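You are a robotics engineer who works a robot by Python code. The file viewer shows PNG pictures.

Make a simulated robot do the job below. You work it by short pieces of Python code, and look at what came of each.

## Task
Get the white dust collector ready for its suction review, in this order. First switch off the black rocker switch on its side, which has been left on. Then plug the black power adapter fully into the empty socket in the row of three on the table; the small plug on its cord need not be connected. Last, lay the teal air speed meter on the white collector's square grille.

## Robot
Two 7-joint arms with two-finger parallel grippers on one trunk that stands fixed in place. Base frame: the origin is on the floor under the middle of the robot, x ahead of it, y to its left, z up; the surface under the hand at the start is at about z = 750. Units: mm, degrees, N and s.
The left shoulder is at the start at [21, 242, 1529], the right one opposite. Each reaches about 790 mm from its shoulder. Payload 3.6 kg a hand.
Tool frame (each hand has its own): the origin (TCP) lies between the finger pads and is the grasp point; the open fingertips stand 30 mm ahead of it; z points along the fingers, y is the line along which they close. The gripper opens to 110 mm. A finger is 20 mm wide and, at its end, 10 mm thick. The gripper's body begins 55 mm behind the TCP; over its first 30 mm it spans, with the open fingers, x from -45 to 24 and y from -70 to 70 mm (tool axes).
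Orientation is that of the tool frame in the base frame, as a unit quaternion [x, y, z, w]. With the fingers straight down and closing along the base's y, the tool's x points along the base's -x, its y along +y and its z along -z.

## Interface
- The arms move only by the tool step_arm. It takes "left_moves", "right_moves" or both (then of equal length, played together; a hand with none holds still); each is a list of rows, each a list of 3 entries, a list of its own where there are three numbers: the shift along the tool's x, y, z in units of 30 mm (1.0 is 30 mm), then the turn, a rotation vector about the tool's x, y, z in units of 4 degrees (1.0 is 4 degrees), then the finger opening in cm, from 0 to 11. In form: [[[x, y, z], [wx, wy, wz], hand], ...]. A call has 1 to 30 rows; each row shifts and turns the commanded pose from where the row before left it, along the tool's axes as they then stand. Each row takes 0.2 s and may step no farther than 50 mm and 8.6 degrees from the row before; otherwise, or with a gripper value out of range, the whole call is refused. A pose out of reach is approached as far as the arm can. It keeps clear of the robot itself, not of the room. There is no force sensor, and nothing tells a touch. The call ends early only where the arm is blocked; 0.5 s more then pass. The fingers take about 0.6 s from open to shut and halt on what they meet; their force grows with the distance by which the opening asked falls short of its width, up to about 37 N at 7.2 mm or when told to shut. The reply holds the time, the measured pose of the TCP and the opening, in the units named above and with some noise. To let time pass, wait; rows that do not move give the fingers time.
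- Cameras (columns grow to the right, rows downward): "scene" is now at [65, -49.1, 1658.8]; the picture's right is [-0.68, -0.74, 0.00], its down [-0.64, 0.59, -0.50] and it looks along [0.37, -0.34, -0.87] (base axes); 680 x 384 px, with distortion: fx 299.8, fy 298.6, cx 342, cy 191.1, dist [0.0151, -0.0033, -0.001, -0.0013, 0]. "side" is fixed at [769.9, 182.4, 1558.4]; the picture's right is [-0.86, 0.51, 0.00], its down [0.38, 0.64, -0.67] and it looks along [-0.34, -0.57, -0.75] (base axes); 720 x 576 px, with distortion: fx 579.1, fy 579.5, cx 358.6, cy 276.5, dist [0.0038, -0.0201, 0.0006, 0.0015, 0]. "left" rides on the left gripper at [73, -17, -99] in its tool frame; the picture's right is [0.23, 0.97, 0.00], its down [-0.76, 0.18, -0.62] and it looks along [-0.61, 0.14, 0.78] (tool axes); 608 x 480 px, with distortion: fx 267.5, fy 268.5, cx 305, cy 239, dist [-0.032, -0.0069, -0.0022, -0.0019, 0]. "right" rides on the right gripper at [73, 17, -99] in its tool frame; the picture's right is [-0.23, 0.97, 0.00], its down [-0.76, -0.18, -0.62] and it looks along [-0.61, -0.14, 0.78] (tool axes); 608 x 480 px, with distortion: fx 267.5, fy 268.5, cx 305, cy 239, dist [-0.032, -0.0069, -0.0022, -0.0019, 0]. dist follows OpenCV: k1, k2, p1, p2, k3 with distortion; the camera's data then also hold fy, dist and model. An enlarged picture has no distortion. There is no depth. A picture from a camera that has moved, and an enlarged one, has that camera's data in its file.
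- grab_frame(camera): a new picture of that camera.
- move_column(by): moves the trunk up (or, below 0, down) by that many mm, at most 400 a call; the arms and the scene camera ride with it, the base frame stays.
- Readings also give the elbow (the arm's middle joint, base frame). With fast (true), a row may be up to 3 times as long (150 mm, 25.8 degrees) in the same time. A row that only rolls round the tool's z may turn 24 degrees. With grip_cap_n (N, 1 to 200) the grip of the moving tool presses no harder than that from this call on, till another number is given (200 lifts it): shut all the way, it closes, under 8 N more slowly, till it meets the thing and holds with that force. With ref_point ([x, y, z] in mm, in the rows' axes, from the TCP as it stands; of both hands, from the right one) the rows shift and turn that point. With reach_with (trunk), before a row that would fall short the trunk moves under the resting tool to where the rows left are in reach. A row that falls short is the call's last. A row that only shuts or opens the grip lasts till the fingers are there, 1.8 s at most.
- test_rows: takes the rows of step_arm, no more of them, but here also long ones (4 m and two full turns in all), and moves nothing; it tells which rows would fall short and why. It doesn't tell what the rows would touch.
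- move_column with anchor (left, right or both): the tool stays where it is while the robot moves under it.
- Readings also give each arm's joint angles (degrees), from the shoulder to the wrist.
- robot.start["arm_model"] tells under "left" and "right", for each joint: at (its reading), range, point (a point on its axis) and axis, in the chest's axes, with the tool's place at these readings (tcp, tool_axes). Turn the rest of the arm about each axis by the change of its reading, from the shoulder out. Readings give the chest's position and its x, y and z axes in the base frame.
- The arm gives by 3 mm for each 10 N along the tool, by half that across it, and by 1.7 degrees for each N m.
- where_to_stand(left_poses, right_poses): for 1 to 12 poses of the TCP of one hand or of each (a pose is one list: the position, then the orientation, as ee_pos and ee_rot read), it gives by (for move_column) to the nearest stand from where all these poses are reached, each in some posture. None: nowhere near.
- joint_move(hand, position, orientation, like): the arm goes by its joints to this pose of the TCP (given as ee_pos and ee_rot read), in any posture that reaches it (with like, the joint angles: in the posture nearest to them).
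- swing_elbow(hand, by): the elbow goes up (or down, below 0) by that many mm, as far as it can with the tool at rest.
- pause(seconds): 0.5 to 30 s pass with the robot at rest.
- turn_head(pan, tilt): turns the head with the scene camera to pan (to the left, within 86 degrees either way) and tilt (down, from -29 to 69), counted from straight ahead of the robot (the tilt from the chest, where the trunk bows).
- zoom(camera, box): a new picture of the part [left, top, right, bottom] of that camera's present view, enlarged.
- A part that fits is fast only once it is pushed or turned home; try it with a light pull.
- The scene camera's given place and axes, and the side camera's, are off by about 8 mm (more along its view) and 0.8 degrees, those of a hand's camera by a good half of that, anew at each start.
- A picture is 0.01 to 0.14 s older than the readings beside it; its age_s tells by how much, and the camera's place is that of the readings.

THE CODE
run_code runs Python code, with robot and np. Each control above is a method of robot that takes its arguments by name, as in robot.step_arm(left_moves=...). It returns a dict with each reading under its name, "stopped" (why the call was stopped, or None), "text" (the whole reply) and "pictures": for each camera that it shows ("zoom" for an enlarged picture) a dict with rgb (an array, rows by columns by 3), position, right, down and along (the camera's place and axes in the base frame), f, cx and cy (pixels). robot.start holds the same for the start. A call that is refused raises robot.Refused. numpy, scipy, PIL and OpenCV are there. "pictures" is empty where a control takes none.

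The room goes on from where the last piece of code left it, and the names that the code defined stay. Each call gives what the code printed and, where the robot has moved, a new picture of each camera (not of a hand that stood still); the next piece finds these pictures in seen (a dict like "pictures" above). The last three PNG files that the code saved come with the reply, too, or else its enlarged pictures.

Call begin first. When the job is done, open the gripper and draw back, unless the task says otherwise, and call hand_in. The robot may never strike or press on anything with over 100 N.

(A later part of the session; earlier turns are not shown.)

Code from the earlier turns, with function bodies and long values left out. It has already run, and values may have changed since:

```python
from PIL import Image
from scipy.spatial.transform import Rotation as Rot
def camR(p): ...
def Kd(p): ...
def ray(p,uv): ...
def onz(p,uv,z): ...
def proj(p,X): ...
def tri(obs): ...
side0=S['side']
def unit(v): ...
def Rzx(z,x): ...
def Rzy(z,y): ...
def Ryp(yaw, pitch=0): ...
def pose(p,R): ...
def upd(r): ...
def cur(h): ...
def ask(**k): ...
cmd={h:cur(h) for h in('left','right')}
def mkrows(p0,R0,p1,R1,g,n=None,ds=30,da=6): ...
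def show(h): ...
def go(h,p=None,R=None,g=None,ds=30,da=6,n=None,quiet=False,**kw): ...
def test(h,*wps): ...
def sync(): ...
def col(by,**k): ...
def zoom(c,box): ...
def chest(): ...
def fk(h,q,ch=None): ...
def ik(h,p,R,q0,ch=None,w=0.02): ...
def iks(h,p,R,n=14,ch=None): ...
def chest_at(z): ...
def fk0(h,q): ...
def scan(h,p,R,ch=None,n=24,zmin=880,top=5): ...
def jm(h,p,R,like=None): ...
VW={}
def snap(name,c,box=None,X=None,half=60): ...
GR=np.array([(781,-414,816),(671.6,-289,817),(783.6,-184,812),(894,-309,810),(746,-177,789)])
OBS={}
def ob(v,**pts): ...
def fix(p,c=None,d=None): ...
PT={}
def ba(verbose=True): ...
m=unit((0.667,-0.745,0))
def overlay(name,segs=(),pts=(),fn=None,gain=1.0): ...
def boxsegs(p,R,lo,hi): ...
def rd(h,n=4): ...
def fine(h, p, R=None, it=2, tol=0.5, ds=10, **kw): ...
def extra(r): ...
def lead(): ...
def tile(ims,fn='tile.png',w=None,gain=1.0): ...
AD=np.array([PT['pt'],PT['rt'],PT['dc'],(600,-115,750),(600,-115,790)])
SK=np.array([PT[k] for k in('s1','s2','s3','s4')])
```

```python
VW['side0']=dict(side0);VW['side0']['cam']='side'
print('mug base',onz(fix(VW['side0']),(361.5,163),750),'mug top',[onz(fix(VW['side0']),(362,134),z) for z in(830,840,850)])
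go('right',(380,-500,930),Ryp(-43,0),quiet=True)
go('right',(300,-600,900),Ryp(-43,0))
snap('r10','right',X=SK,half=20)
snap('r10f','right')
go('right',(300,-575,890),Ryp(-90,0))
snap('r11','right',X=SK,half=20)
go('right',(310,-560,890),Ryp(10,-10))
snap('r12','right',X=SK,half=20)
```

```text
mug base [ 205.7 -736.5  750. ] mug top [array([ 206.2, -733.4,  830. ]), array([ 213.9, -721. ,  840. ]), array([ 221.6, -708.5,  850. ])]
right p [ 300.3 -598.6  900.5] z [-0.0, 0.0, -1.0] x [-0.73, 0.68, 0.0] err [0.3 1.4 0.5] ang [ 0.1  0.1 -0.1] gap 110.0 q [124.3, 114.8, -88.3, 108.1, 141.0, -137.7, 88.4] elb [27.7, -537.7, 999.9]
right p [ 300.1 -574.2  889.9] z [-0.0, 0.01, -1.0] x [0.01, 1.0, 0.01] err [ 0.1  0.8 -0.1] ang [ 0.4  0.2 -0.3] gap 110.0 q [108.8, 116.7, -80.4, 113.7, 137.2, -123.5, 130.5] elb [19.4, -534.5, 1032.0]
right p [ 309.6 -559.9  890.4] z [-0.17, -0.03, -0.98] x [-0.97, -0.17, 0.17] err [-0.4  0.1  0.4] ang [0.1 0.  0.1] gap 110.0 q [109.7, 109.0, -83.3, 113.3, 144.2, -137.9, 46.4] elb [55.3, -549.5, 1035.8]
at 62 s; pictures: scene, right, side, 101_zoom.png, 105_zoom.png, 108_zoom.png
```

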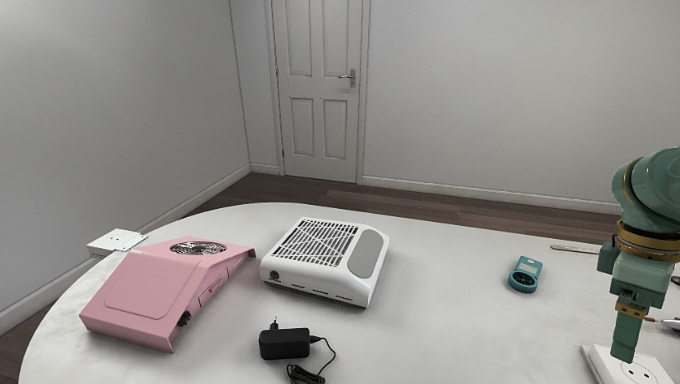

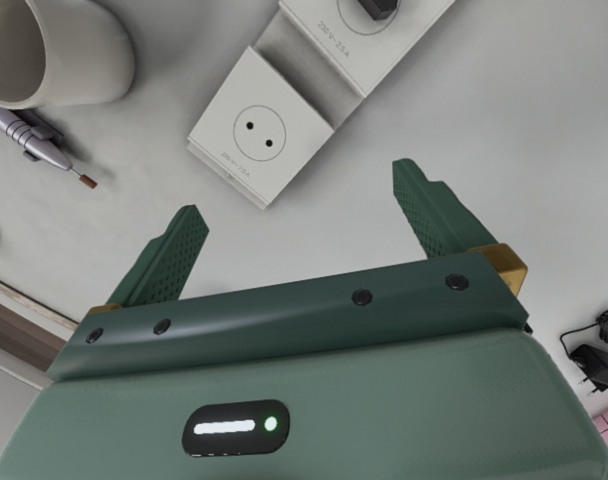

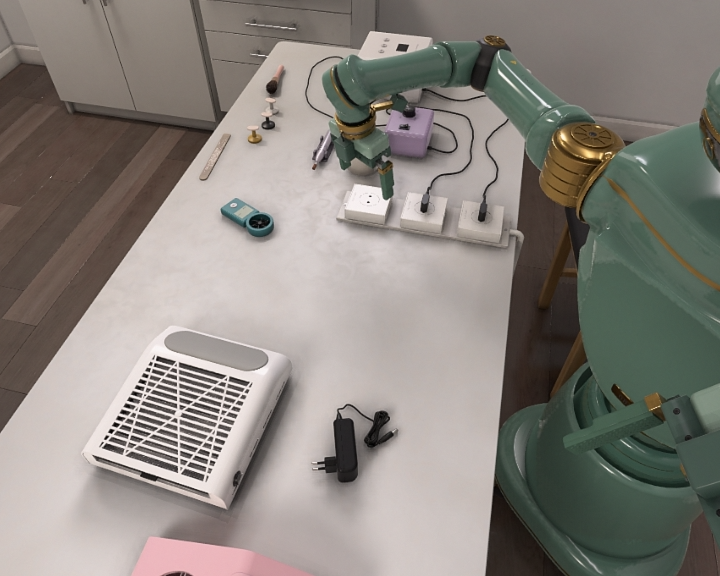

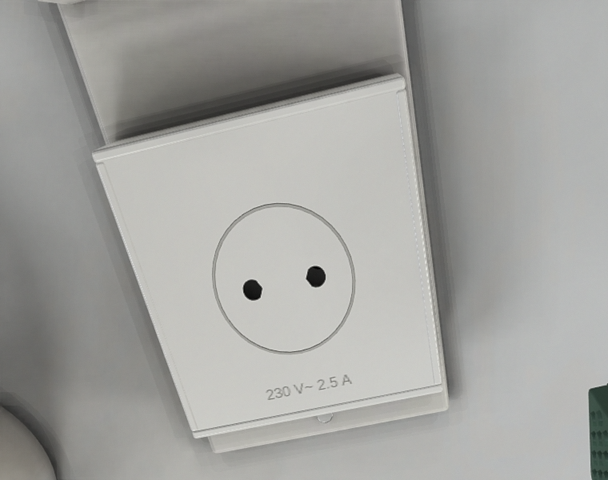

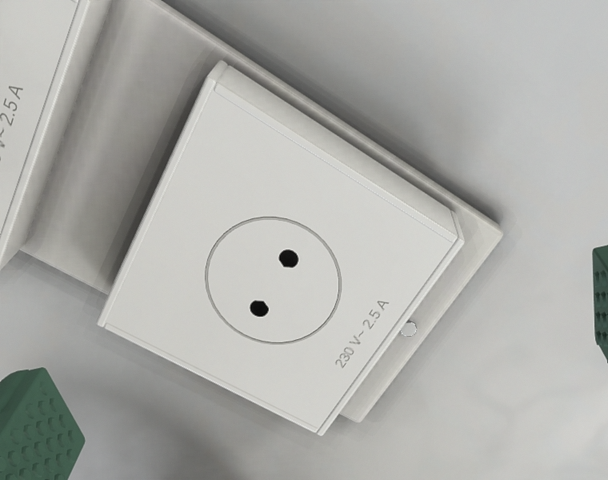

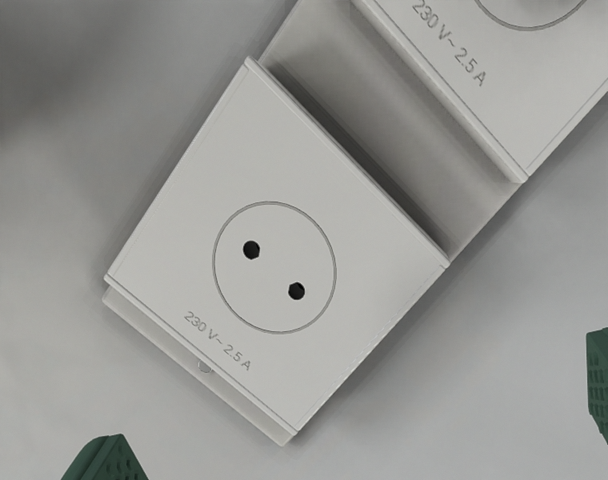

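```python
def blob(name,uv,r=16):
    a=VW[name]['rgb'].astype(float).mean(2);u,v=int(uv[0]),int(uv[1]);w=a[v-r:v+r+1,u-r:u+r+1]
    th=(w.min()+np.percentile(w,80))/2;ys,xs=np.nonzero(w<th);return (xs.mean()+u-r,ys.mean()+v-r)
for n,a,b in[('r10',(252,290),(316,276)),('r11',(259,308),(289,258)),('r12',(251,250),(296,291))]:
    ob(n,ha=blob(n,a),hb=blob(n,b));print(OBS[n,'ha'],OBS[n,'hb'])
ob('r10',s1=(194,437),s2=(93,154),s3=(404,79),s4=(441,390))
ob('r11',s1=(320,435),s2=(98,324),s4=(464,240))
ob('r12',s1=(105,280),s2=(246,58),s3=(448,267),s4=(296,433))
ba()
print(np.linalg.norm(PT['ha']-PT['hb']),np.degrees(np.arctan2(*(PT['hb']-PT['ha'])[[1,0]])))
# adapter top outline
for n,uvs in [('r9',[(373,63),(296,368)]),('r7',[(443,279),(212,352)])]:
    print([onz(fix(VW[n]),uv,793) for uv in uvs])
```

```text
(np.float64(251.96655518394647), np.float64(289.5551839464883)) (np.float64(315.43564356435644), np.float64(276.036303630363))
(np.float64(258.6200873362445), np.float64(308.1921397379913)) (np.float64(288.2423076923077), np.float64(258.2))
(np.float64(250.96249999999998), np.float64(249.3875)) (np.float64(296.12669683257917), np.float64(290.7782805429864))
side [1.92, -2.63, -5.54, 0.18, -0.09, 0.48]
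scene [-2.31, -2.69, 5.01, 0.2, 0.19, -0.72]
left [-0.0, 0.0, -0.0, 0.0, 0.0, -0.0]
right [6.24, 2.05, -5.75, 0.14, 0.33, 0.03]
Z1 {'gA': [1.9, 0.2], 'gB': [-3.0, -1.0]}
Z2 {}
Z3 {}
Zs_ad {'rt': [-0.5, -1.5]}
Zs_col {}
Zs_sock {}
r0 {'ha': [-1.8, -0.5]}
r1 {'gB': [2.2, -0.1]}
r10 {}
r11 {}
r12 {'s3': [0.4, -2.2]}
r2 {'gC': [2.2, 0.0]}
r3 {'gA': [0.0, -1.9], 'gB': [-1.5, -0.2], 'gD': [1.8, -0.2]}
r7 {}
r8 {}
r9 {}
I [ 749.7 -177.8  788.4]
O [ 742.4 -181.6  789. ]
dc [ 508.2 -142.5  754.2]
gA [ 670.2 -289.3  823.1]
gB [ 784.5 -187.1  813.1]
gC [ 894.1 -310.1  813.8]
gD [ 779.2 -412.3  823.9]
gc [ 782.5 -299.7  818.4]
ha [ 272.6 -596.8  781.8]
hb [ 286.1 -583.1  782.1]
pb [ 649.6 -151.2  762.6]
pt [ 649.6 -151.5  781.1]
ridge [ 632.1 -142.9  789.1]
rt [ 574.9 -203.8  773.1]
s1 [ 279.4 -648.2  782.7]
s2 [ 220.7 -590.5  781.6]
s3 [ 279.9 -531.2  782.1]
s4 [ 338.  -589.4  782.1]
19.285992931762785 45.28220770337792
[array([ 618., -114.,  793.]), array([ 584.7, -185.1,  793. ])]
[array([ 616.1, -113.2,  793. ]), array([ 583.1, -184.5,  793. ])]
at 62 s; pictures: none, as the robot has not moved
```

```python
ua=unit((0.4226,0.9063,0));va=np.array([0,0,1.]);wa=np.cross(ua,va);RA0=np.array([ua,va,wa]).T
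tipA=(PT['pt']+PT['pb'])/2
def inA(X): return RA0.T@(X-tipA)
for n,l in [('r9',[('back',(268,175),786),('back',(236,330),786),('front',(398,110),790),('front',(333,345),790),('plugend',(345,55),788),('cordend',(270,364),790),('blockface',(446,160),785),('blk u+',(420,141),785),('blk u-',(410,196),785)]),
            ('r7',[('plugend',(443,275),790),('cordend',(200,330),790),('front',(330,344),790)])]:
    for k,uv,z in l: print(n,k,inA(onz(fix(VW[n]),uv,z)))
print('dc',inA(PT['dc']),'rt',inA(PT['rt']))
sg=boxsegs(tipA,RA0,(-63,-22,-64),(17,22,-37))+boxsegs(tipA,RA0,(-7,-17.5,-37),(7,17.5,-19))
overlay('r8',sg,gain=1.8);overlay('Z2',sg,gain=1.8);overlay('Zs_ad',sg,gain=1.8)
GL=np.array([-48,14,-50.5])
PLp=tipA+RA0@GL;RLp=Rzx(-va,ua)
print(PLp)
ask(left_poses=[pose(PLp,RLp),pose(PLp+[0,0,100],RLp)])
for z in(890,930,965):
    print(z,chest_at(z)[0]);scan('left',PLp,RLp,chest_at(z),n=8)
```

```text
r9 back [ -9.4  14.2 -63.9]
r9 back [-52.7  14.2 -64.2]
r9 front [ 12.4  18.2 -35.1]
r9 front [-49.7  18.2 -35.3]
r9 plugend [ 21.1  16.2 -51.1]
r9 cordend [-59.5  18.2 -52.2]
r9 blockface [  4.1  13.2 -18.4]
r9 blk u+ [  6.9  13.2 -26.6]
r9 blk u- [ -6.4  13.2 -25. ]
r7 plugend [ 20.9  18.2 -46.9]
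r7 cordend [-60.   18.2 -53.7]
r7 front [-19.8  18.2 -36.3]
dc [ -51.7  -17.6 -131.9] rt [-79.1   1.3 -45.5]
[ 583.5 -173.5  785.8]
by: None
890 [189.4   0.  890. ]
930 [166.1   0.  930. ]
965 [147.   0. 965.]
at 62 s; pictures: scene, side, r8_ov.png, Z2_ov.png, Zs_ad_ov.png
```

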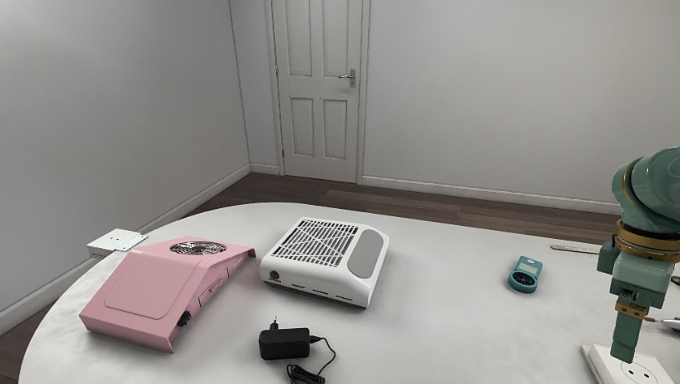

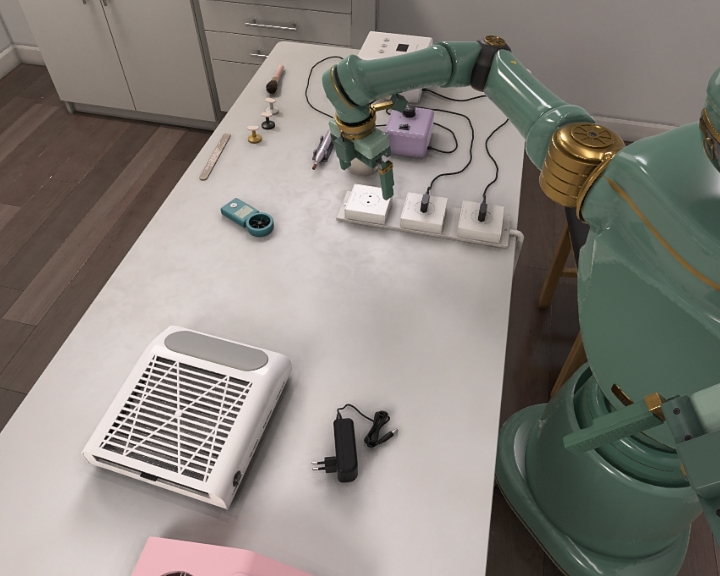

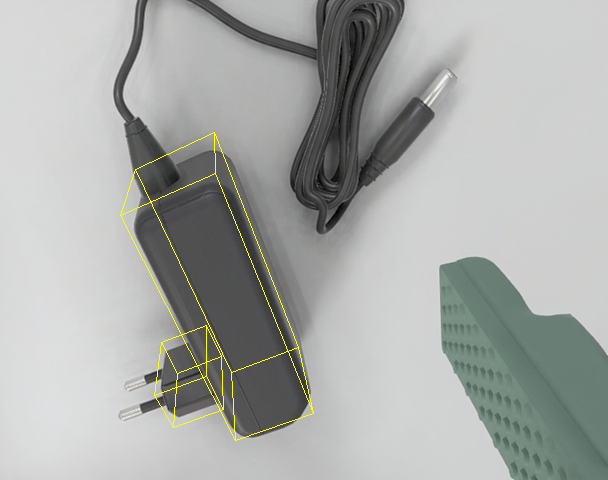

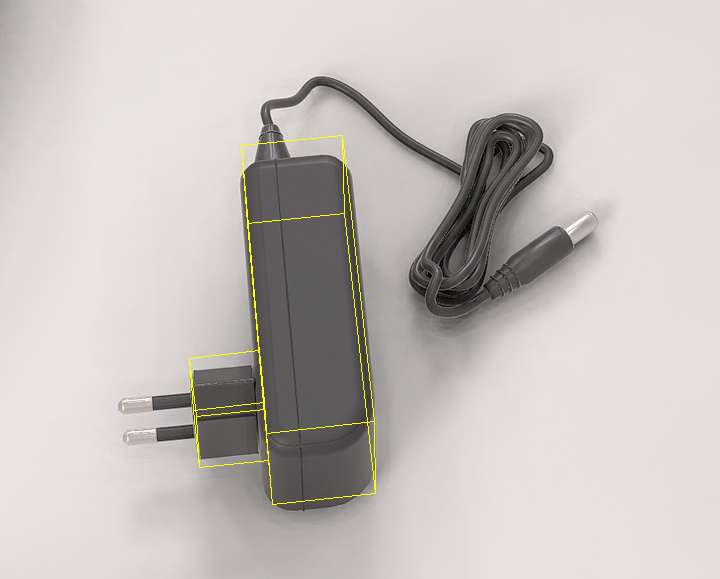

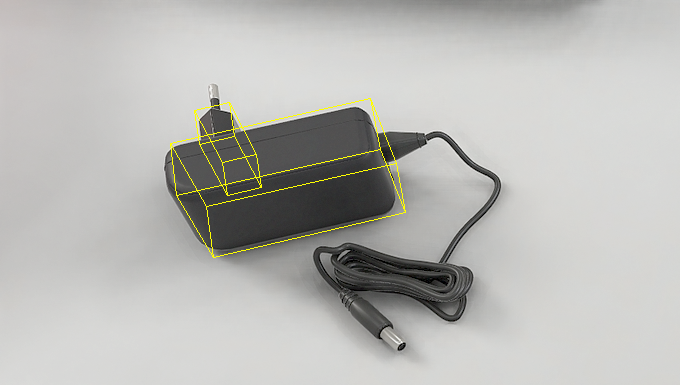

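```python
GR1=np.array([-26,20,-50.])
P1=tipA+RA0@GR1;R1=Rzx(-va,-ua)
print(P1)
dth=75
RA1=Rot.from_euler('z',dth,degrees=True).as_matrix()@RA0
GL=np.array([-46,18,-50.])
tipB=np.array([495,-138,0])-RA1@GL;tipB[2]=tipA[2]
P1b=tipB+RA1@GR1;R1b=RA1@RA0.T@R1
print(tipB,P1b)
test('right',((420,-420,930),Ryp(20,0)),(P1+[0,0,90],R1),(P1,R1),(P1+[0,0,40],R1),(P1b+[0,0,40],R1b),(P1b,R1b))
scan('left',tipB+RA1@GL,Rzx(-va,RA1[:,0]),n=8)
go('right',(420,-420,930),Ryp(20,0),quiet=True)
go('right',P1+[0,0,90],R1,g=4.2)
fine('right',P1+[0,0,42],R1)
snap('t','right',X=[P1],half=90);overlay('t',boxsegs(tipA,RA0,(-60,-22,-64.5),(21,22,-35.5)),gain=1.6)
```

```text
[ 593.3 -153.8  791.8]
[491.9 -70.1 771.8] [ 479.7 -125.1  791.8]
every row is in reach
  margin 10 [  99.2  -13.1  -89.9   68.2  115.8 -107.7   75.8] elbow [423.5 142.3 990.4]
  margin 6 [ 111.2  -14.7 -105.5   68.2 -107.6   90.7 -165.5] elbow [ 424.2  135.1 1044.6]
  margin 1 [ 71.7 -22.  -53.2  68.2 151.1 151.7 142.1] elbow [366.4 102.9 883.7]
right p [ 593.2 -152.9  883.3] z [-0.0, 0.0, -1.0] x [-0.42, -0.91, -0.0] err [-0.1  0.9  1.5] ang [ 0.1  0.2 -0.1] gap 42.4 q [100.3, 29.3, -71.7, 87.7, 130.8, -131.4, 39.5] elb [415.2, -370.9, 1005.8]
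right at [ 593.8 -155.7  833.4] off [ 0.5 -1.9 -0.4] ang [ 0.1  0.2 -0.2] gap 42.4
at 69 s; pictures: scene, right, side, t_ov.png
```

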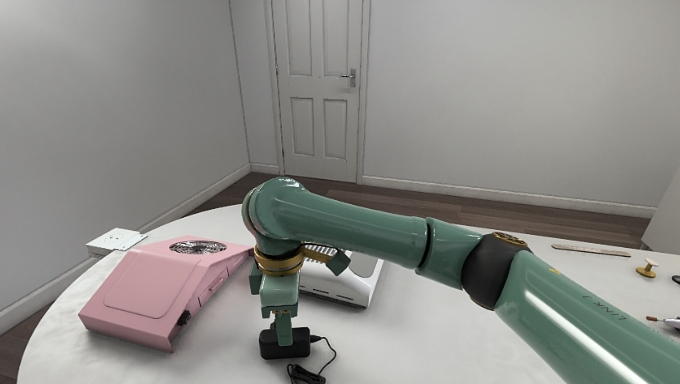

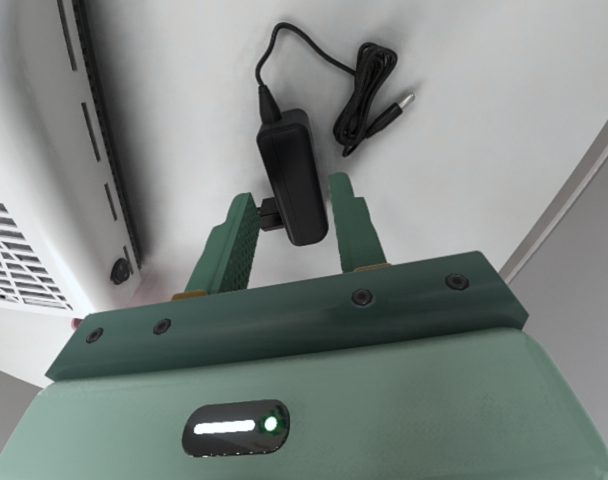

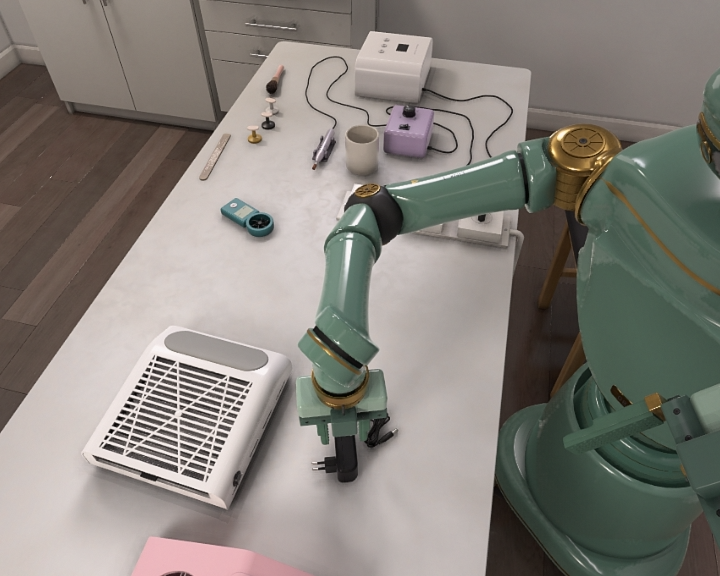

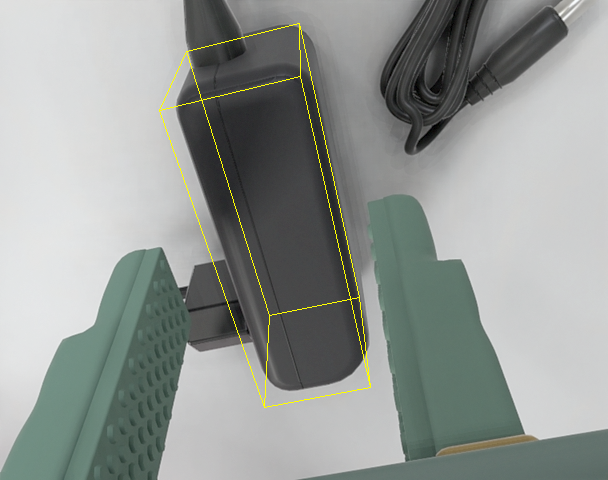

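```python
go('right',P1,R1,ds=12)
go('right',g=0,n=1)
go('right',P1+[0,0,25],R1,ds=8)
snap('t','side',box=[280,370,430,500])
snap('t2','scene',box=[220,290,380,384])
```

```text
right p [ 592.  -153.6  792.5] z [-0.0, 0.0, -1.0] x [-0.43, -0.91, -0.0] err [-1.3  0.2  0.7] ang [ 0.1  0.2 -0.2] gap 42.4 q [88.0, 29.0, -68.8, 88.0, 115.7, -124.5, 32.9] elb [403.9, -368.6, 940.5]
right p [ 591.7 -153.4  792.7] z [-0.0, 0.0, -1.0] x [-0.43, -0.91, -0.0] err [-1.6  0.4  0.9] ang [ 0.1  0.2 -0.2] gap 29.3 q [88.1, 29.0, -68.8, 88.1, 115.7, -124.5, 32.9] elb [403.9, -368.6, 940.5]
right p [ 592.9 -152.1  819.1] z [-0.0, 0.0, -1.0] x [-0.43, -0.91, -0.0] err [-0.4  1.7  2.3] ang [ 0.1  0.2 -0.2] gap 29.3 q [91.7, 29.3, -69.8, 88.4, 120.2, -126.4, 35.2] elb [406.7, -372.3, 959.0]
at 72 s; pictures: scene, right, side, 124_zoom.png, 125_zoom.png
```

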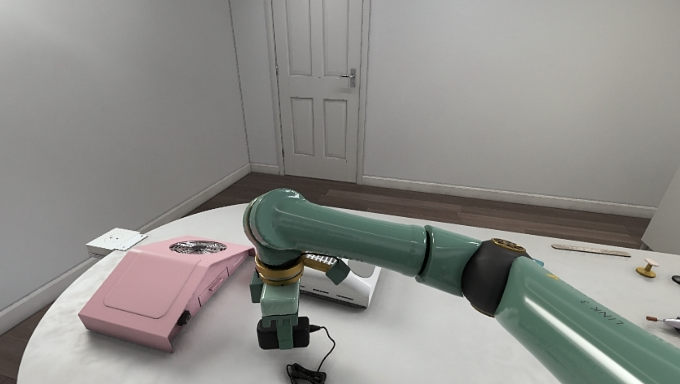

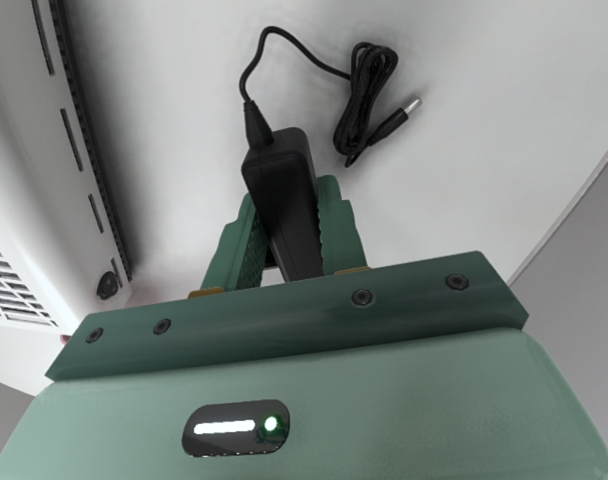

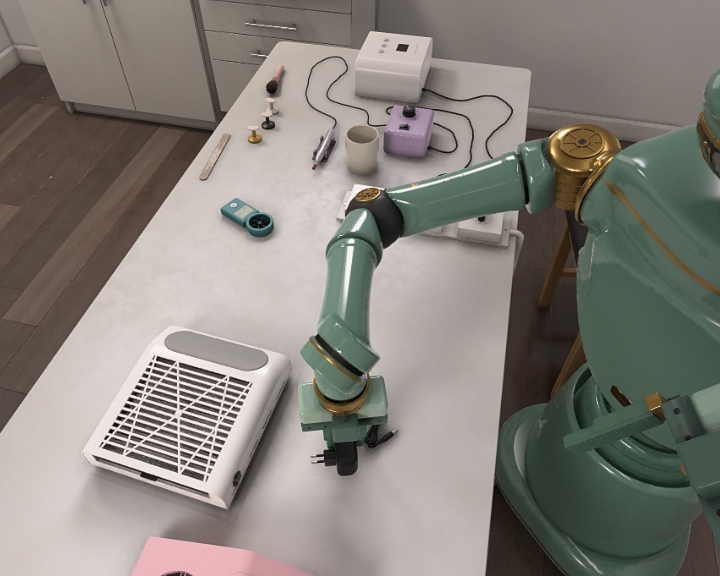

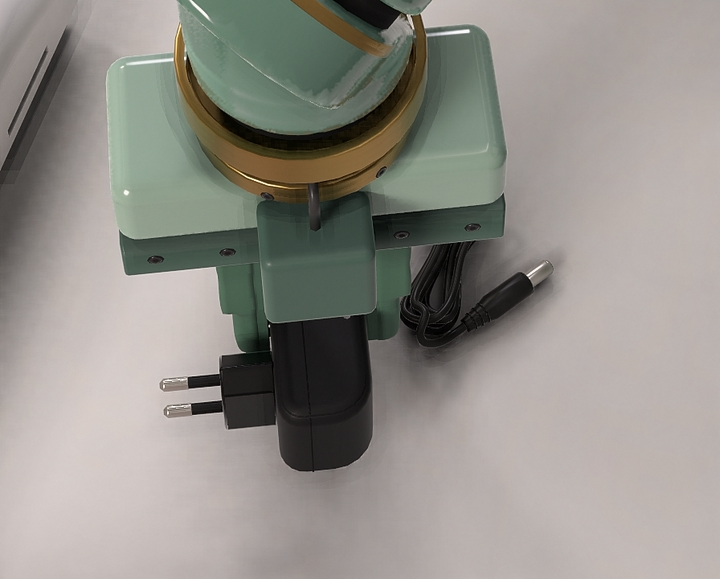

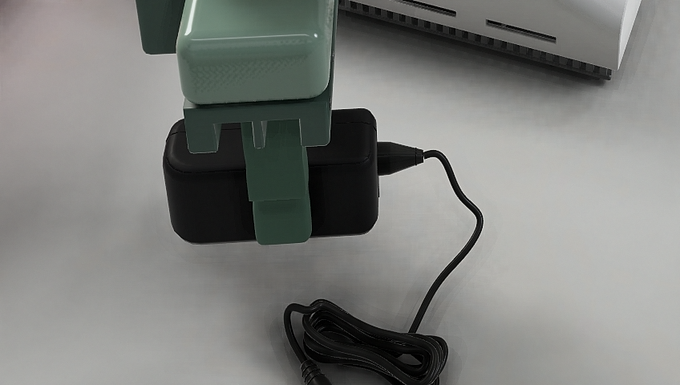

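```python
tipB=np.array([530,-86,0])-RA1@GL;tipB[2]=tipA[2]
P1b=tipB+RA1@GR1
go('right',P1b+[0,0,25],R1b,ds=10,da=4)
snap('t','right')
go('right',P1b+[0,0,0.3],R1b,ds=5)
```

```text
right p [514.9 -71.4 819.4] z [-0.01, 0.0, -1.0] x [0.77, -0.64, -0.01] err [0.2 1.7 2.6] ang [0.1 0.3 0. ] gap 29.3 q [85.0, 21.1, -65.7, 102.8, 125.5, -139.8, -12.3] elb [411.7, -329.3, 925.4]
right p [514.  -72.7 794.1] z [-0.0, 0.0, -1.0] x [0.77, -0.64, -0.01] err [-0.7  0.4  2. ] ang [0.2 0.3 0. ] gap 29.3 q [79.8, 20.4, -63.9, 102.4, 120.7, -140.4, -13.9] elb [402.5, -326.6, 903.8]
at 78 s; pictures: scene, right, side
```

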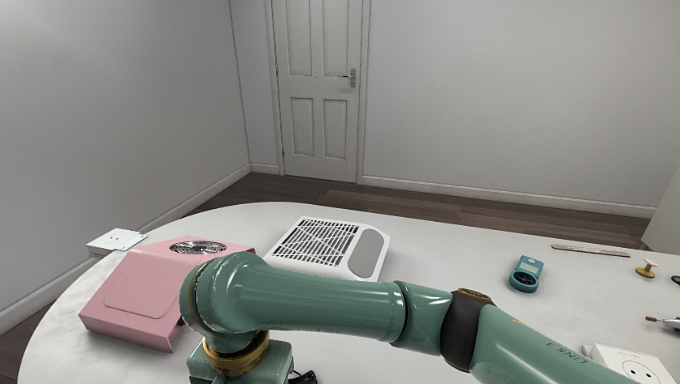

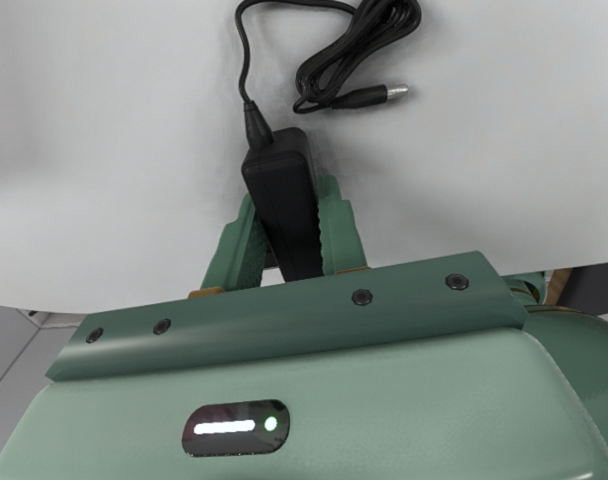

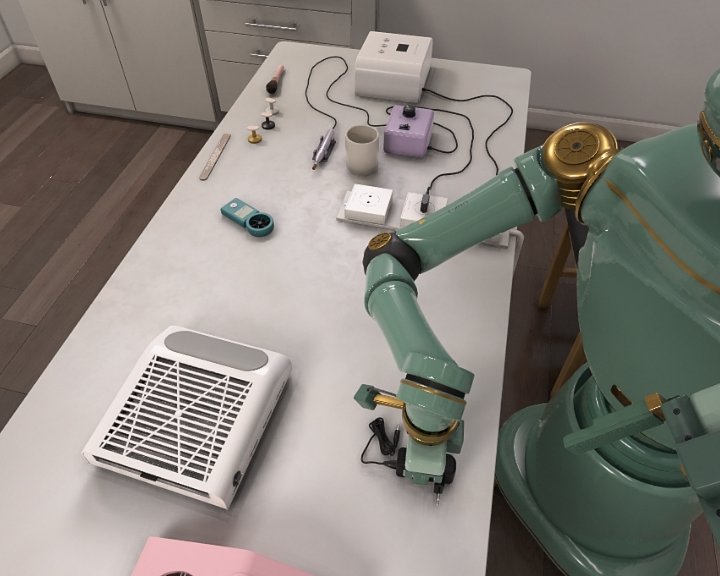

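```python
go('right',P1b+[0,0,-1.5],n=2)
go('right',g=4.2,n=3)
go('right',P1b+[0,0,90],ds=15,quiet=True)
go('right',(480,-330,950),Ryp(20,0),g=7)
r=upd(robot.turn_head(pan=-20,tilt=40))
PLp=tipB+RA1@GL;RLp=Rzx(-va,RA1[:,0])
print('pick');scan('left',PLp,RLp,n=8)
def Rh(head,roll):
    # adapter frame for handover: -u heading; roll tilts pins to the left
    R=Ryp(head,0);return R@Rot.from_euler('x',-roll,degrees=True).as_matrix()
RLA=np.array([[1,0,0],[0,0,1],[0,-1,0.]]).T  # left tool axes in adapter frame
print(RA1@RLA-RLp)
GRR=np.array([-2,0,-58.])
for head,roll,tp in[(20,0,(470,-80,900)),(20,30,(470,-60,900)),(0,40,(470,-40,900))]:
    RA=Rh(head,roll);tp=np.array(tp,float);print(head,roll,'pins',np.round(RA[:,2],2).tolist())
    print(' L');scan('left',tp+RA@GL,RA@RLA,n=6,top=2)
    print(' R');scan('right',tp+RA@GRR,RA,n=6,top=2)
```

```text
right p [514.5 -72.7 793.8] z [-0.0, 0.0, -1.0] x [0.77, -0.64, -0.0] err [-0.2  0.4  3.5] ang [0.1 0.2 0. ] gap 29.3 q [79.8, 20.3, -63.9, 102.2, 120.6, -140.4, -14.0] elb [402.5, -326.6, 903.8]
right p [514.9 -72.  792.5] z [-0.0, -0.0, -1.0] x [0.77, -0.64, -0.0] err [0.2 1.1 2.2] ang [-0.2  0.2  0. ] gap 41.2 q [79.6, 20.3, -64.0, 102.2, 120.2, -140.4, -14.1] elb [402.9, -326.3, 900.1]
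right p [ 481.8 -328.6  949.5] z [0.0, 0.01, -1.0] x [-0.94, -0.34, -0.0] err [ 1.8  1.4 -0.5] ang [ 0.4 -0.1 -0.2] gap 69.6 q [125.7, 67.4, -90.3, 113.6, 147.9, -126.8, 72.8] elb [269.1, -517.7, 1075.4]
pick
  margin 18 [ 100.8   -4.5  -90.    72.4  117.  -107.2   71.2] elbow [437.2 188.  991.7]
  margin 8 [ 73.2 -14.5 -50.7  72.4 150.5 155.5 134.6] elbow [384.5 141.8 876.4]
  margin 2 [ 113.1   -6.3 -106.8   72.4 -106.1   89.4 -169.7] elbow [ 437.6  179.4 1049.2]
[[ 0.  0.  0.]
 [ 0. -0.  0.]
 [ 0.  0.  0.]]
20 0 pins [0.0, 0.0, -1.0]
 L
  margin 21 [ 74.6  35.9 -68.7 122.6  39.4 -19.  126.2] elbow [360.6 402.7 891.4]
  margin 20 [  71.2   34.7  -64.8  122.6 -143.9   21.3  -72.7] elbow [355.2 397.6 877.6]
 R
  margin 18 [ 131.7   27.4  -95.4  109.3 -102.7  107.4 -153.6] elbow [ 398.4 -359.4 1144.9]
  margin 18 [ 127.3   27.5  -90.3  109.3  145.9 -112.9   99.2] elbow [ 405.2 -360.2 1126.4]
20 30 pins [-0.17, 0.47, -0.87]
 L
  margin 26 [ 120.    32.2 -100.   118.3 -120.8   30.2  -62.5] elbow [ 405.5  383.4 1083.4]
  margin 26 [ 77.6  22.4 -52.3 118.4  83.9 -75.9 121.9] elbow [395.9 339.4 895.3]
 R
  margin 20 [  99.4   38.1  -63.   108.7  143.9 -108.1   87.3] elbow [ 391.7 -413.7 1004.3]
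  margin 12 [ 113.5   41.6  -81.2  108.7  -90.    93.  -160. ] elbow [ 382.  -427.3 1059.1]
0 40 pins [0.0, 0.64, -0.77]
 L
  margin 40 [ 101.8   26.   -74.7  103.7  -97.7   64.4 -123.5] elbow [ 422.8  353.2 1006.1]
  margin 40 [ 87.3  19.9 -56.3 103.7 112.1 -83.7  99.4] elbow [418.6 325.  938.8]
 R
  margin 23 [ 84.7  41.  -49.5 120.6 127.4 -97.4 104.1] elbow [ 367.9 -429.9  949.1]
  margin 23 [  98.9   47.4  -67.3  120.6  -98.5   81.2 -131.3] elbow [ 361.  -453.1 1005.3]
at 87 s; pictures: scene, right, side
```

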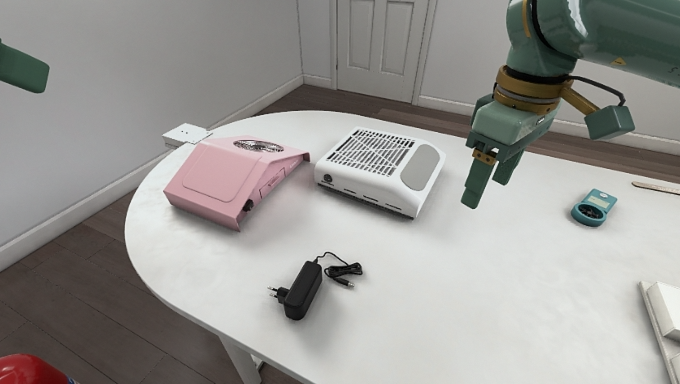

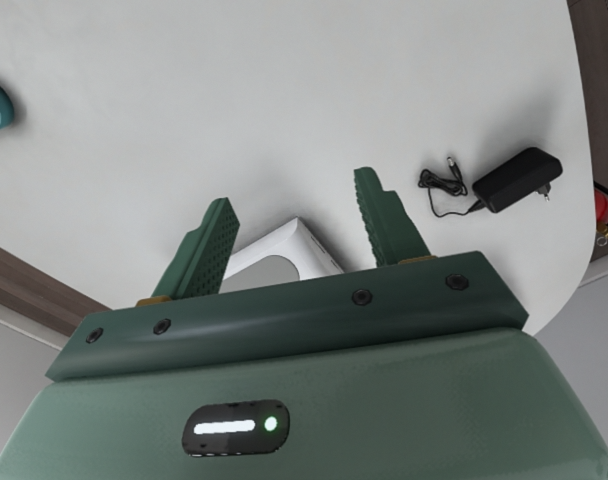

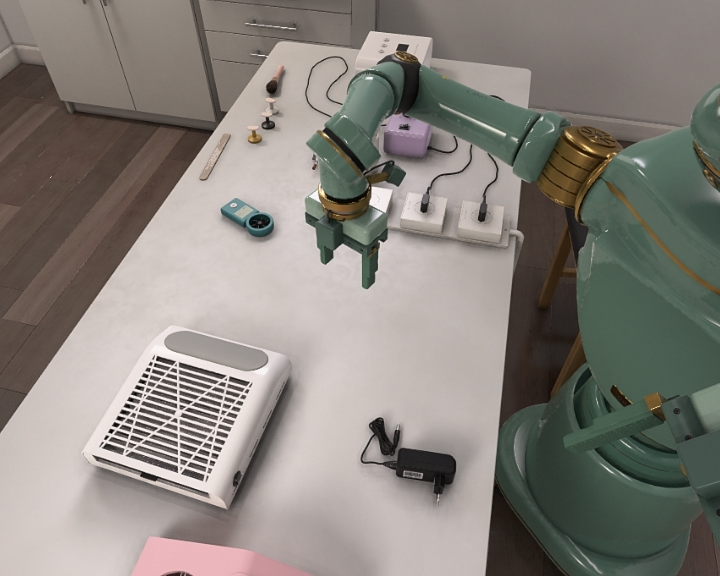

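```python
ADB=np.array([tipB+RA1@np.array(a) for a in[(0,9,0),(0,-9,0),(-79,0,-45),(21,22,-64),(-100,-20,-110)]])
snap('s20','side',X=ADB,half=12);snap('c20','scene',X=ADB,half=12)
q,e=ik('left',np.array((560,-40,930.)),Ryp(-45,15),np.array([100.8,5,-90,72,117,-107,71]));print(q,e)
jm('left',(560,-40,930),Ryp(-45,15),q)
snap('l1','left',X=GR,half=14)
go('left',PLp+[0,0,90],RLp,g=4.4)
snap('l2','left',X=ADB,half=20)
snap('l2g','left',X=GR,half=14)
def mont(names,fn,gain=1.0):
    for n in names:
        a=VW[n]['rgb'];a=(255*(a/255.)**(1/gain)).astype(np.uint8);Image.fromarray(a).save(n+'.png')
mont(['l1','l2g'],'');mont(['l2'],'',1.6)
```

```text
[ 111.7    9.7  -79.4   88.   119.2 -107.7   67.6] 0.0023696130617967166
left p [559.3 -40.2 929.2] z [0.18, -0.18, -0.97] x [-0.68, 0.68, -0.26] err [-0.7 -0.2 -0.8] ang [ 0.1  0.  -0.1] gap 110.1 q [112.5, 9.9, -80.4, 88.2, 119.5, -106.8, 67.4] elb [442.5, 268.0, 1060.1]
left p [532.5 -87.  880.9] z [-0.0, 0.0, -1.0] x [-0.77, 0.64, 0.0] err [ 2.5 -1.   1.1] ang [0.  0.1 0.1] gap 43.9 q [113.0, -4.8, -88.8, 72.2, 131.3, -112.7, 74.1] elb [437.7, 183.3, 1057.2]
at 90 s; pictures: scene, left, side, l1.png, l2g.png, l2.png
```

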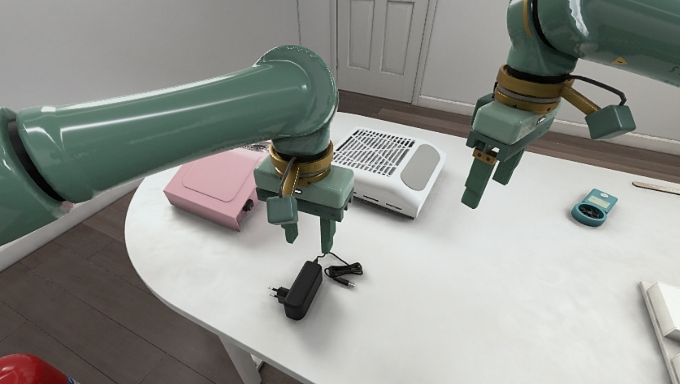

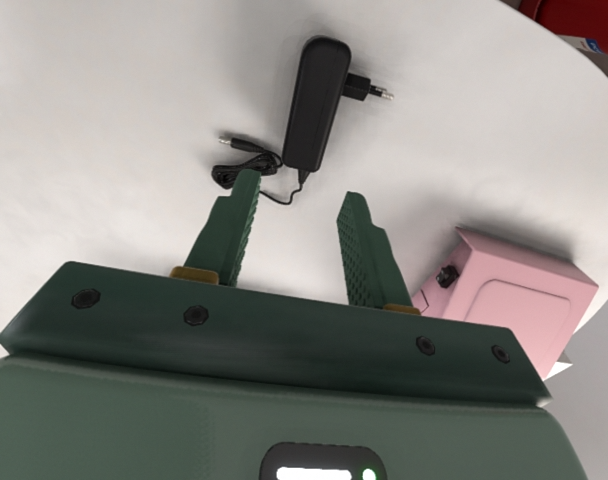

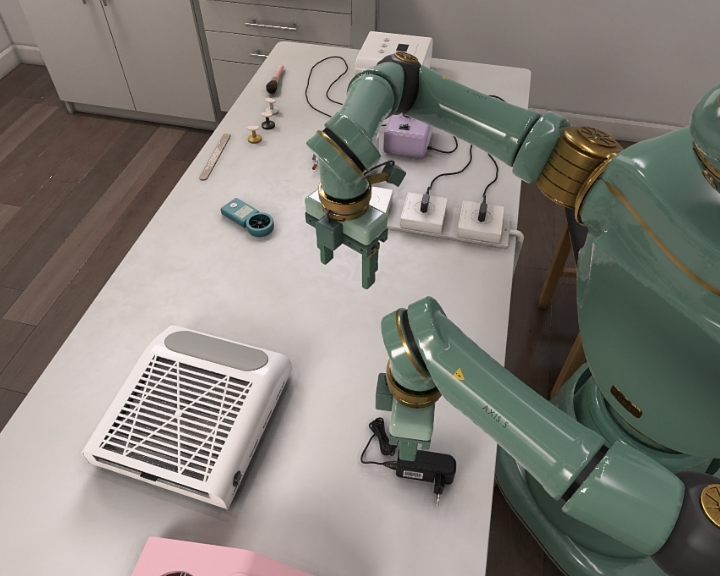

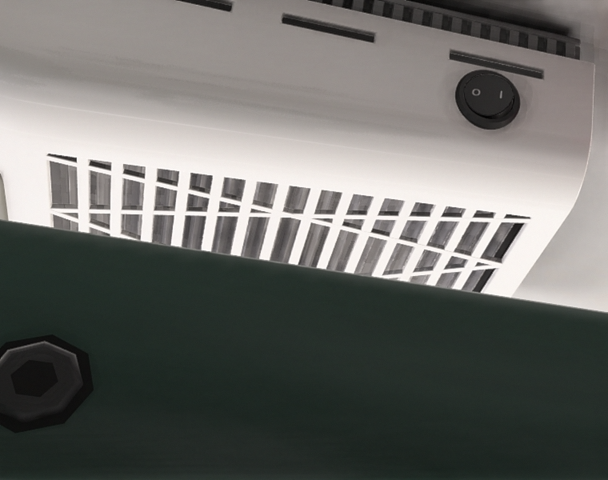

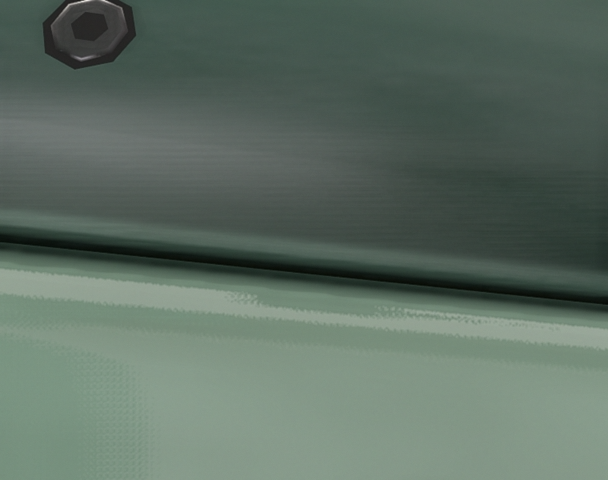

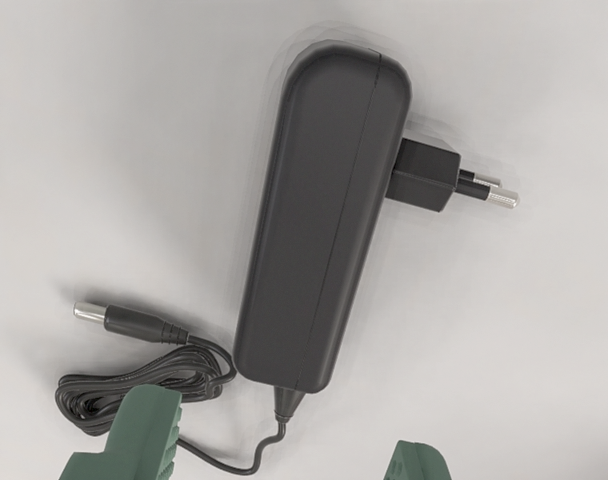

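```python
def adsegs(t,R): return boxsegs(t,R,(-60,-22,-64.5),(21,22,-35.5))
def adpts(t,R): return [t+R@np.array(a) for a in[(0,9.25,0),(0,-9.25,0),(-79.1,1.3,-45.5)]]
for n in('s20','c20','l2'): overlay(n,adsegs(tipB,RA1),adpts(tipB,RA1),gain=1.6)
```

```text
at 90 s; pictures: s20_ov.png, c20_ov.png, l2_ov.png
```

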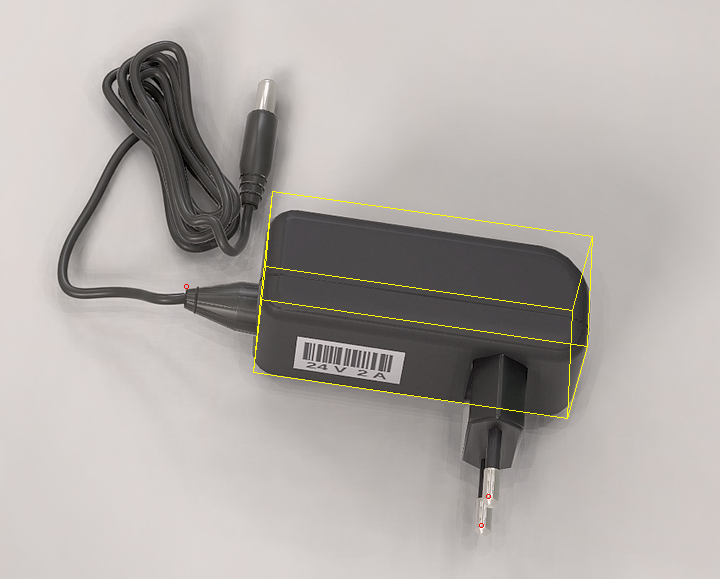

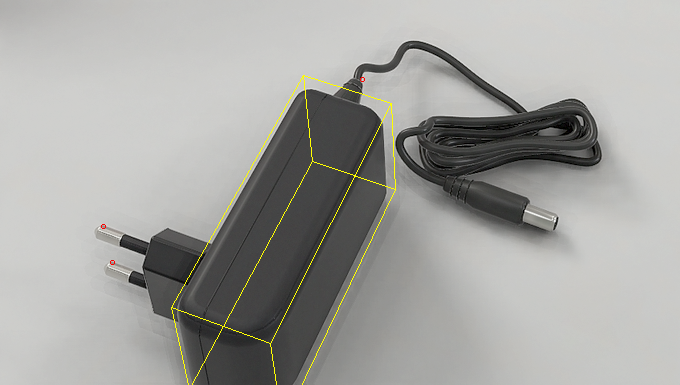

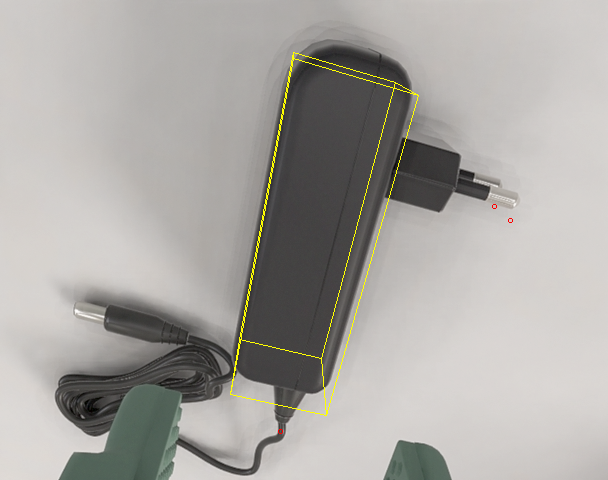

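```python
ob('s20',pt2=(488,504),pb2=(481,534),rt2=(186,298),dc2=(267,81))
ob('c20',pt2=(96,229),pb2=(105,265),rt2=(356,80),dc2=(555,223))
ob('l2',pt2=(519,202),pb2=(501,184),rt2=(282,422),dc2=(75,309))
ob('l1',gA=(47,154),gB=(532,216))
ba(False)
for k in('pt2','pb2','rt2','dc2'):print(k,PT[k],RA1.T@(PT[k]-tipB))
tipB2=(PT['pt2']+PT['pb2'])/2
GL=np.array([-45,17,-50.])
PLp=tipB2+RA1@GL
go('left',PLp+[0,0,40],RLp,ds=12)
snap('t','left',X=[PLp],half=90);overlay('t',adsegs(tipB2,RA1),adpts(tipB2,RA1),gain=1.6)
```

```text
side [1.46, -4.24, -6.08, 0.08, -0.06, 0.43]
scene [-2.01, -3.17, 5.83, 0.15, 0.16, -0.74]
left [1.65, 1.66, 5.07, -0.23, 0.03, -0.09]
right [6.21, 1.86, -5.35, 0.17, 0.33, 0.04]
Z1 {'gA': [1.8, 0.4], 'gB': [-2.9, -1.3]}
Z2 {}
Z3 {}
Zs_ad {'rt': [-0.5, -1.5]}
Zs_col {}
Zs_sock {}
c20 {}
l1 {}
l2 {'pb2': [0.2, 1.7]}
r0 {'ha': [-1.7, -0.5]}
r1 {'gB': [2.0, -0.1]}
r10 {}
r11 {}
r12 {'s3': [0.4, -2.2]}
r2 {'gC': [2.1, 0.1]}
r3 {'gA': [0.1, -2.0], 'gB': [-1.7, -0.2], 'gD': [1.9, -0.2]}
r7 {}
r8 {}
r9 {}
s20 {}
pt2 [527.8 -16.4 780.8] [0.4 8.9 1.9]
pb2 [527.5 -16.2 761.6] [  0.7 -10.3   1.9]
rt2 [ 559.8 -101.9  772.3] [-79.    0.5 -43. ]
dc2 [ 502.2 -148.4  753.7] [ -64.8  -18.1 -115.7]
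left p [529.9 -82.8 829.1] z [-0.0, 0.0, -1.0] x [-0.77, 0.64, 0.0] err [-0.1  0.8  0.9] ang [0.  0.1 0.1] gap 43.9 q [107.1, -3.9, -90.8, 73.8, 123.8, -108.1, 72.3] elb [440.6, 186.5, 1024.6]
at 92 s; pictures: scene, left, side, t_ov.png
```

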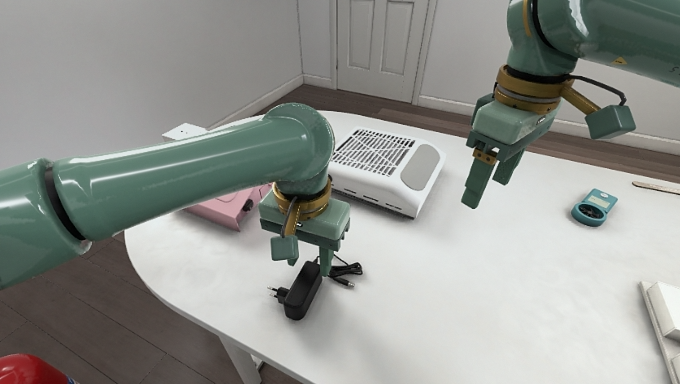

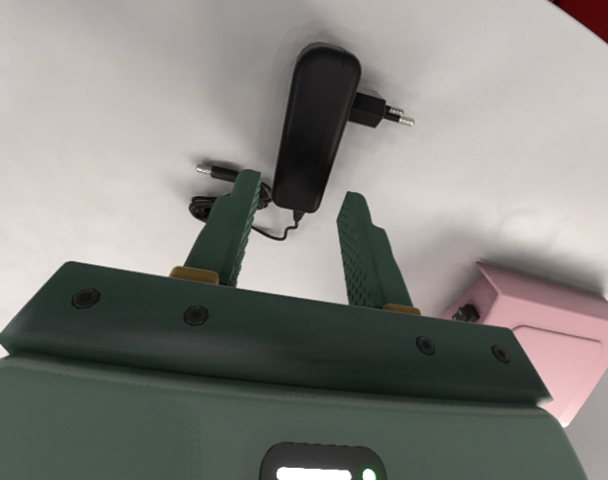

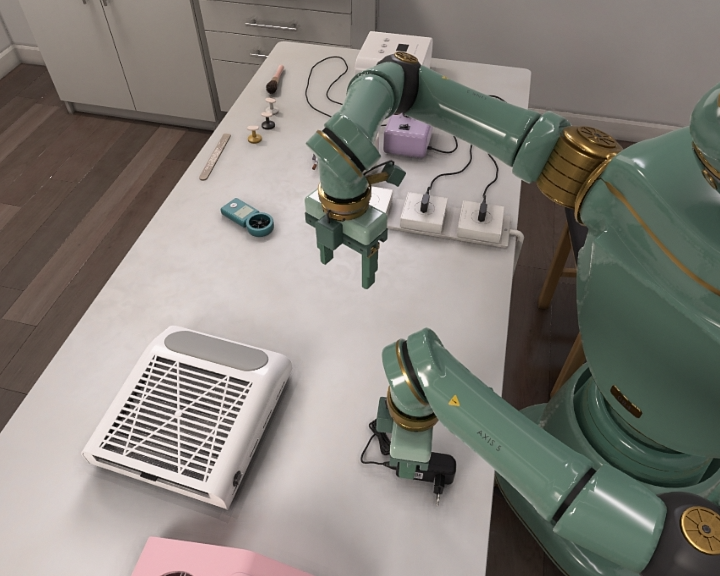

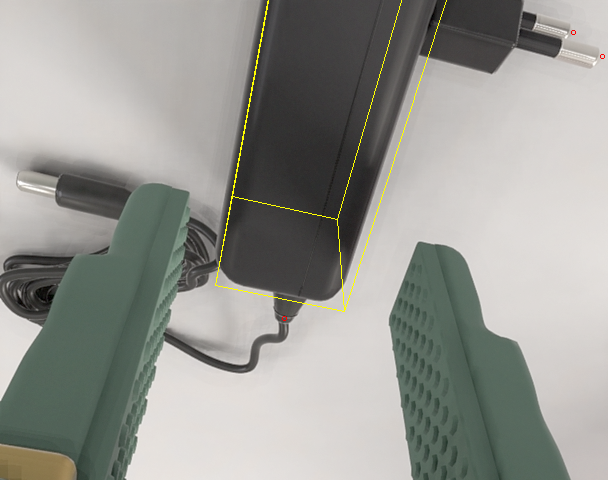

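```python
go('left',PLp+[0,0,1],RLp,ds=10)
go('left',g=0,n=1)
pl,Rl=cur('left')
GLm=RA1.T@(pl-tipB2);print('left TCP in adapter frame',GLm)
go('left',PLp+[0,0,40],ds=10,quiet=True)
RAh=Rh(0,40);tph=np.array([500,-40,915.])
test('left',(PLp+[0,0,130],RLp),(tph+RAh@GL,RAh@RLA))
test('right',(tph+RAh@(GRR+[0,0,-90]),RAh),(tph+RAh@GRR,RAh))
go('left',PLp+[0,0,130],ds=12)
```

```text
left p [530.  -83.4 789.2] z [-0.0, 0.0, -1.0] x [-0.76, 0.64, 0.0] err [-0.   0.2  0. ] ang [ 0.   0.1 -0.1] gap 43.9 q [102.6, -4.1, -92.3, 73.2, 118.2, -104.8, 70.4] elb [442.0, 189.2, 1003.7]
left p [530.8 -83.1 789.3] z [-0.0, -0.0, -1.0] x [-0.77, 0.64, 0.0] err [0.8 0.5 0.1] ang [-0.1  0.1  0. ] gap 29.7 q [102.6, -4.1, -92.3, 72.9, 118.4, -104.9, 70.2] elb [438.5, 186.9, 998.4]
left TCP in adapter frame [-45.3  18.1 -49.1]
every row is in reach
right hand would fall short: row 1, 2 (row 1: the arm would meet the other arm; short by 41.0 mm and 8.0 degrees; the last pose is in reach with the trunk moved by -100.0 mm; with reach_with the robot looks for a place from which the rows are in reach)
left p [529.1 -84.8 919.1] z [-0.0, 0.0, -1.0] x [-0.77, 0.64, 0.0] err [-0.9 -1.2  0.9] ang [0.1 0.2 0. ] gap 29.7 q [117.9, -4.6, -88.3, 71.6, 137.4, -115.4, 74.9] elb [435.9, 187.4, 1084.1]
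at 98 s; pictures: scene, left, side
```

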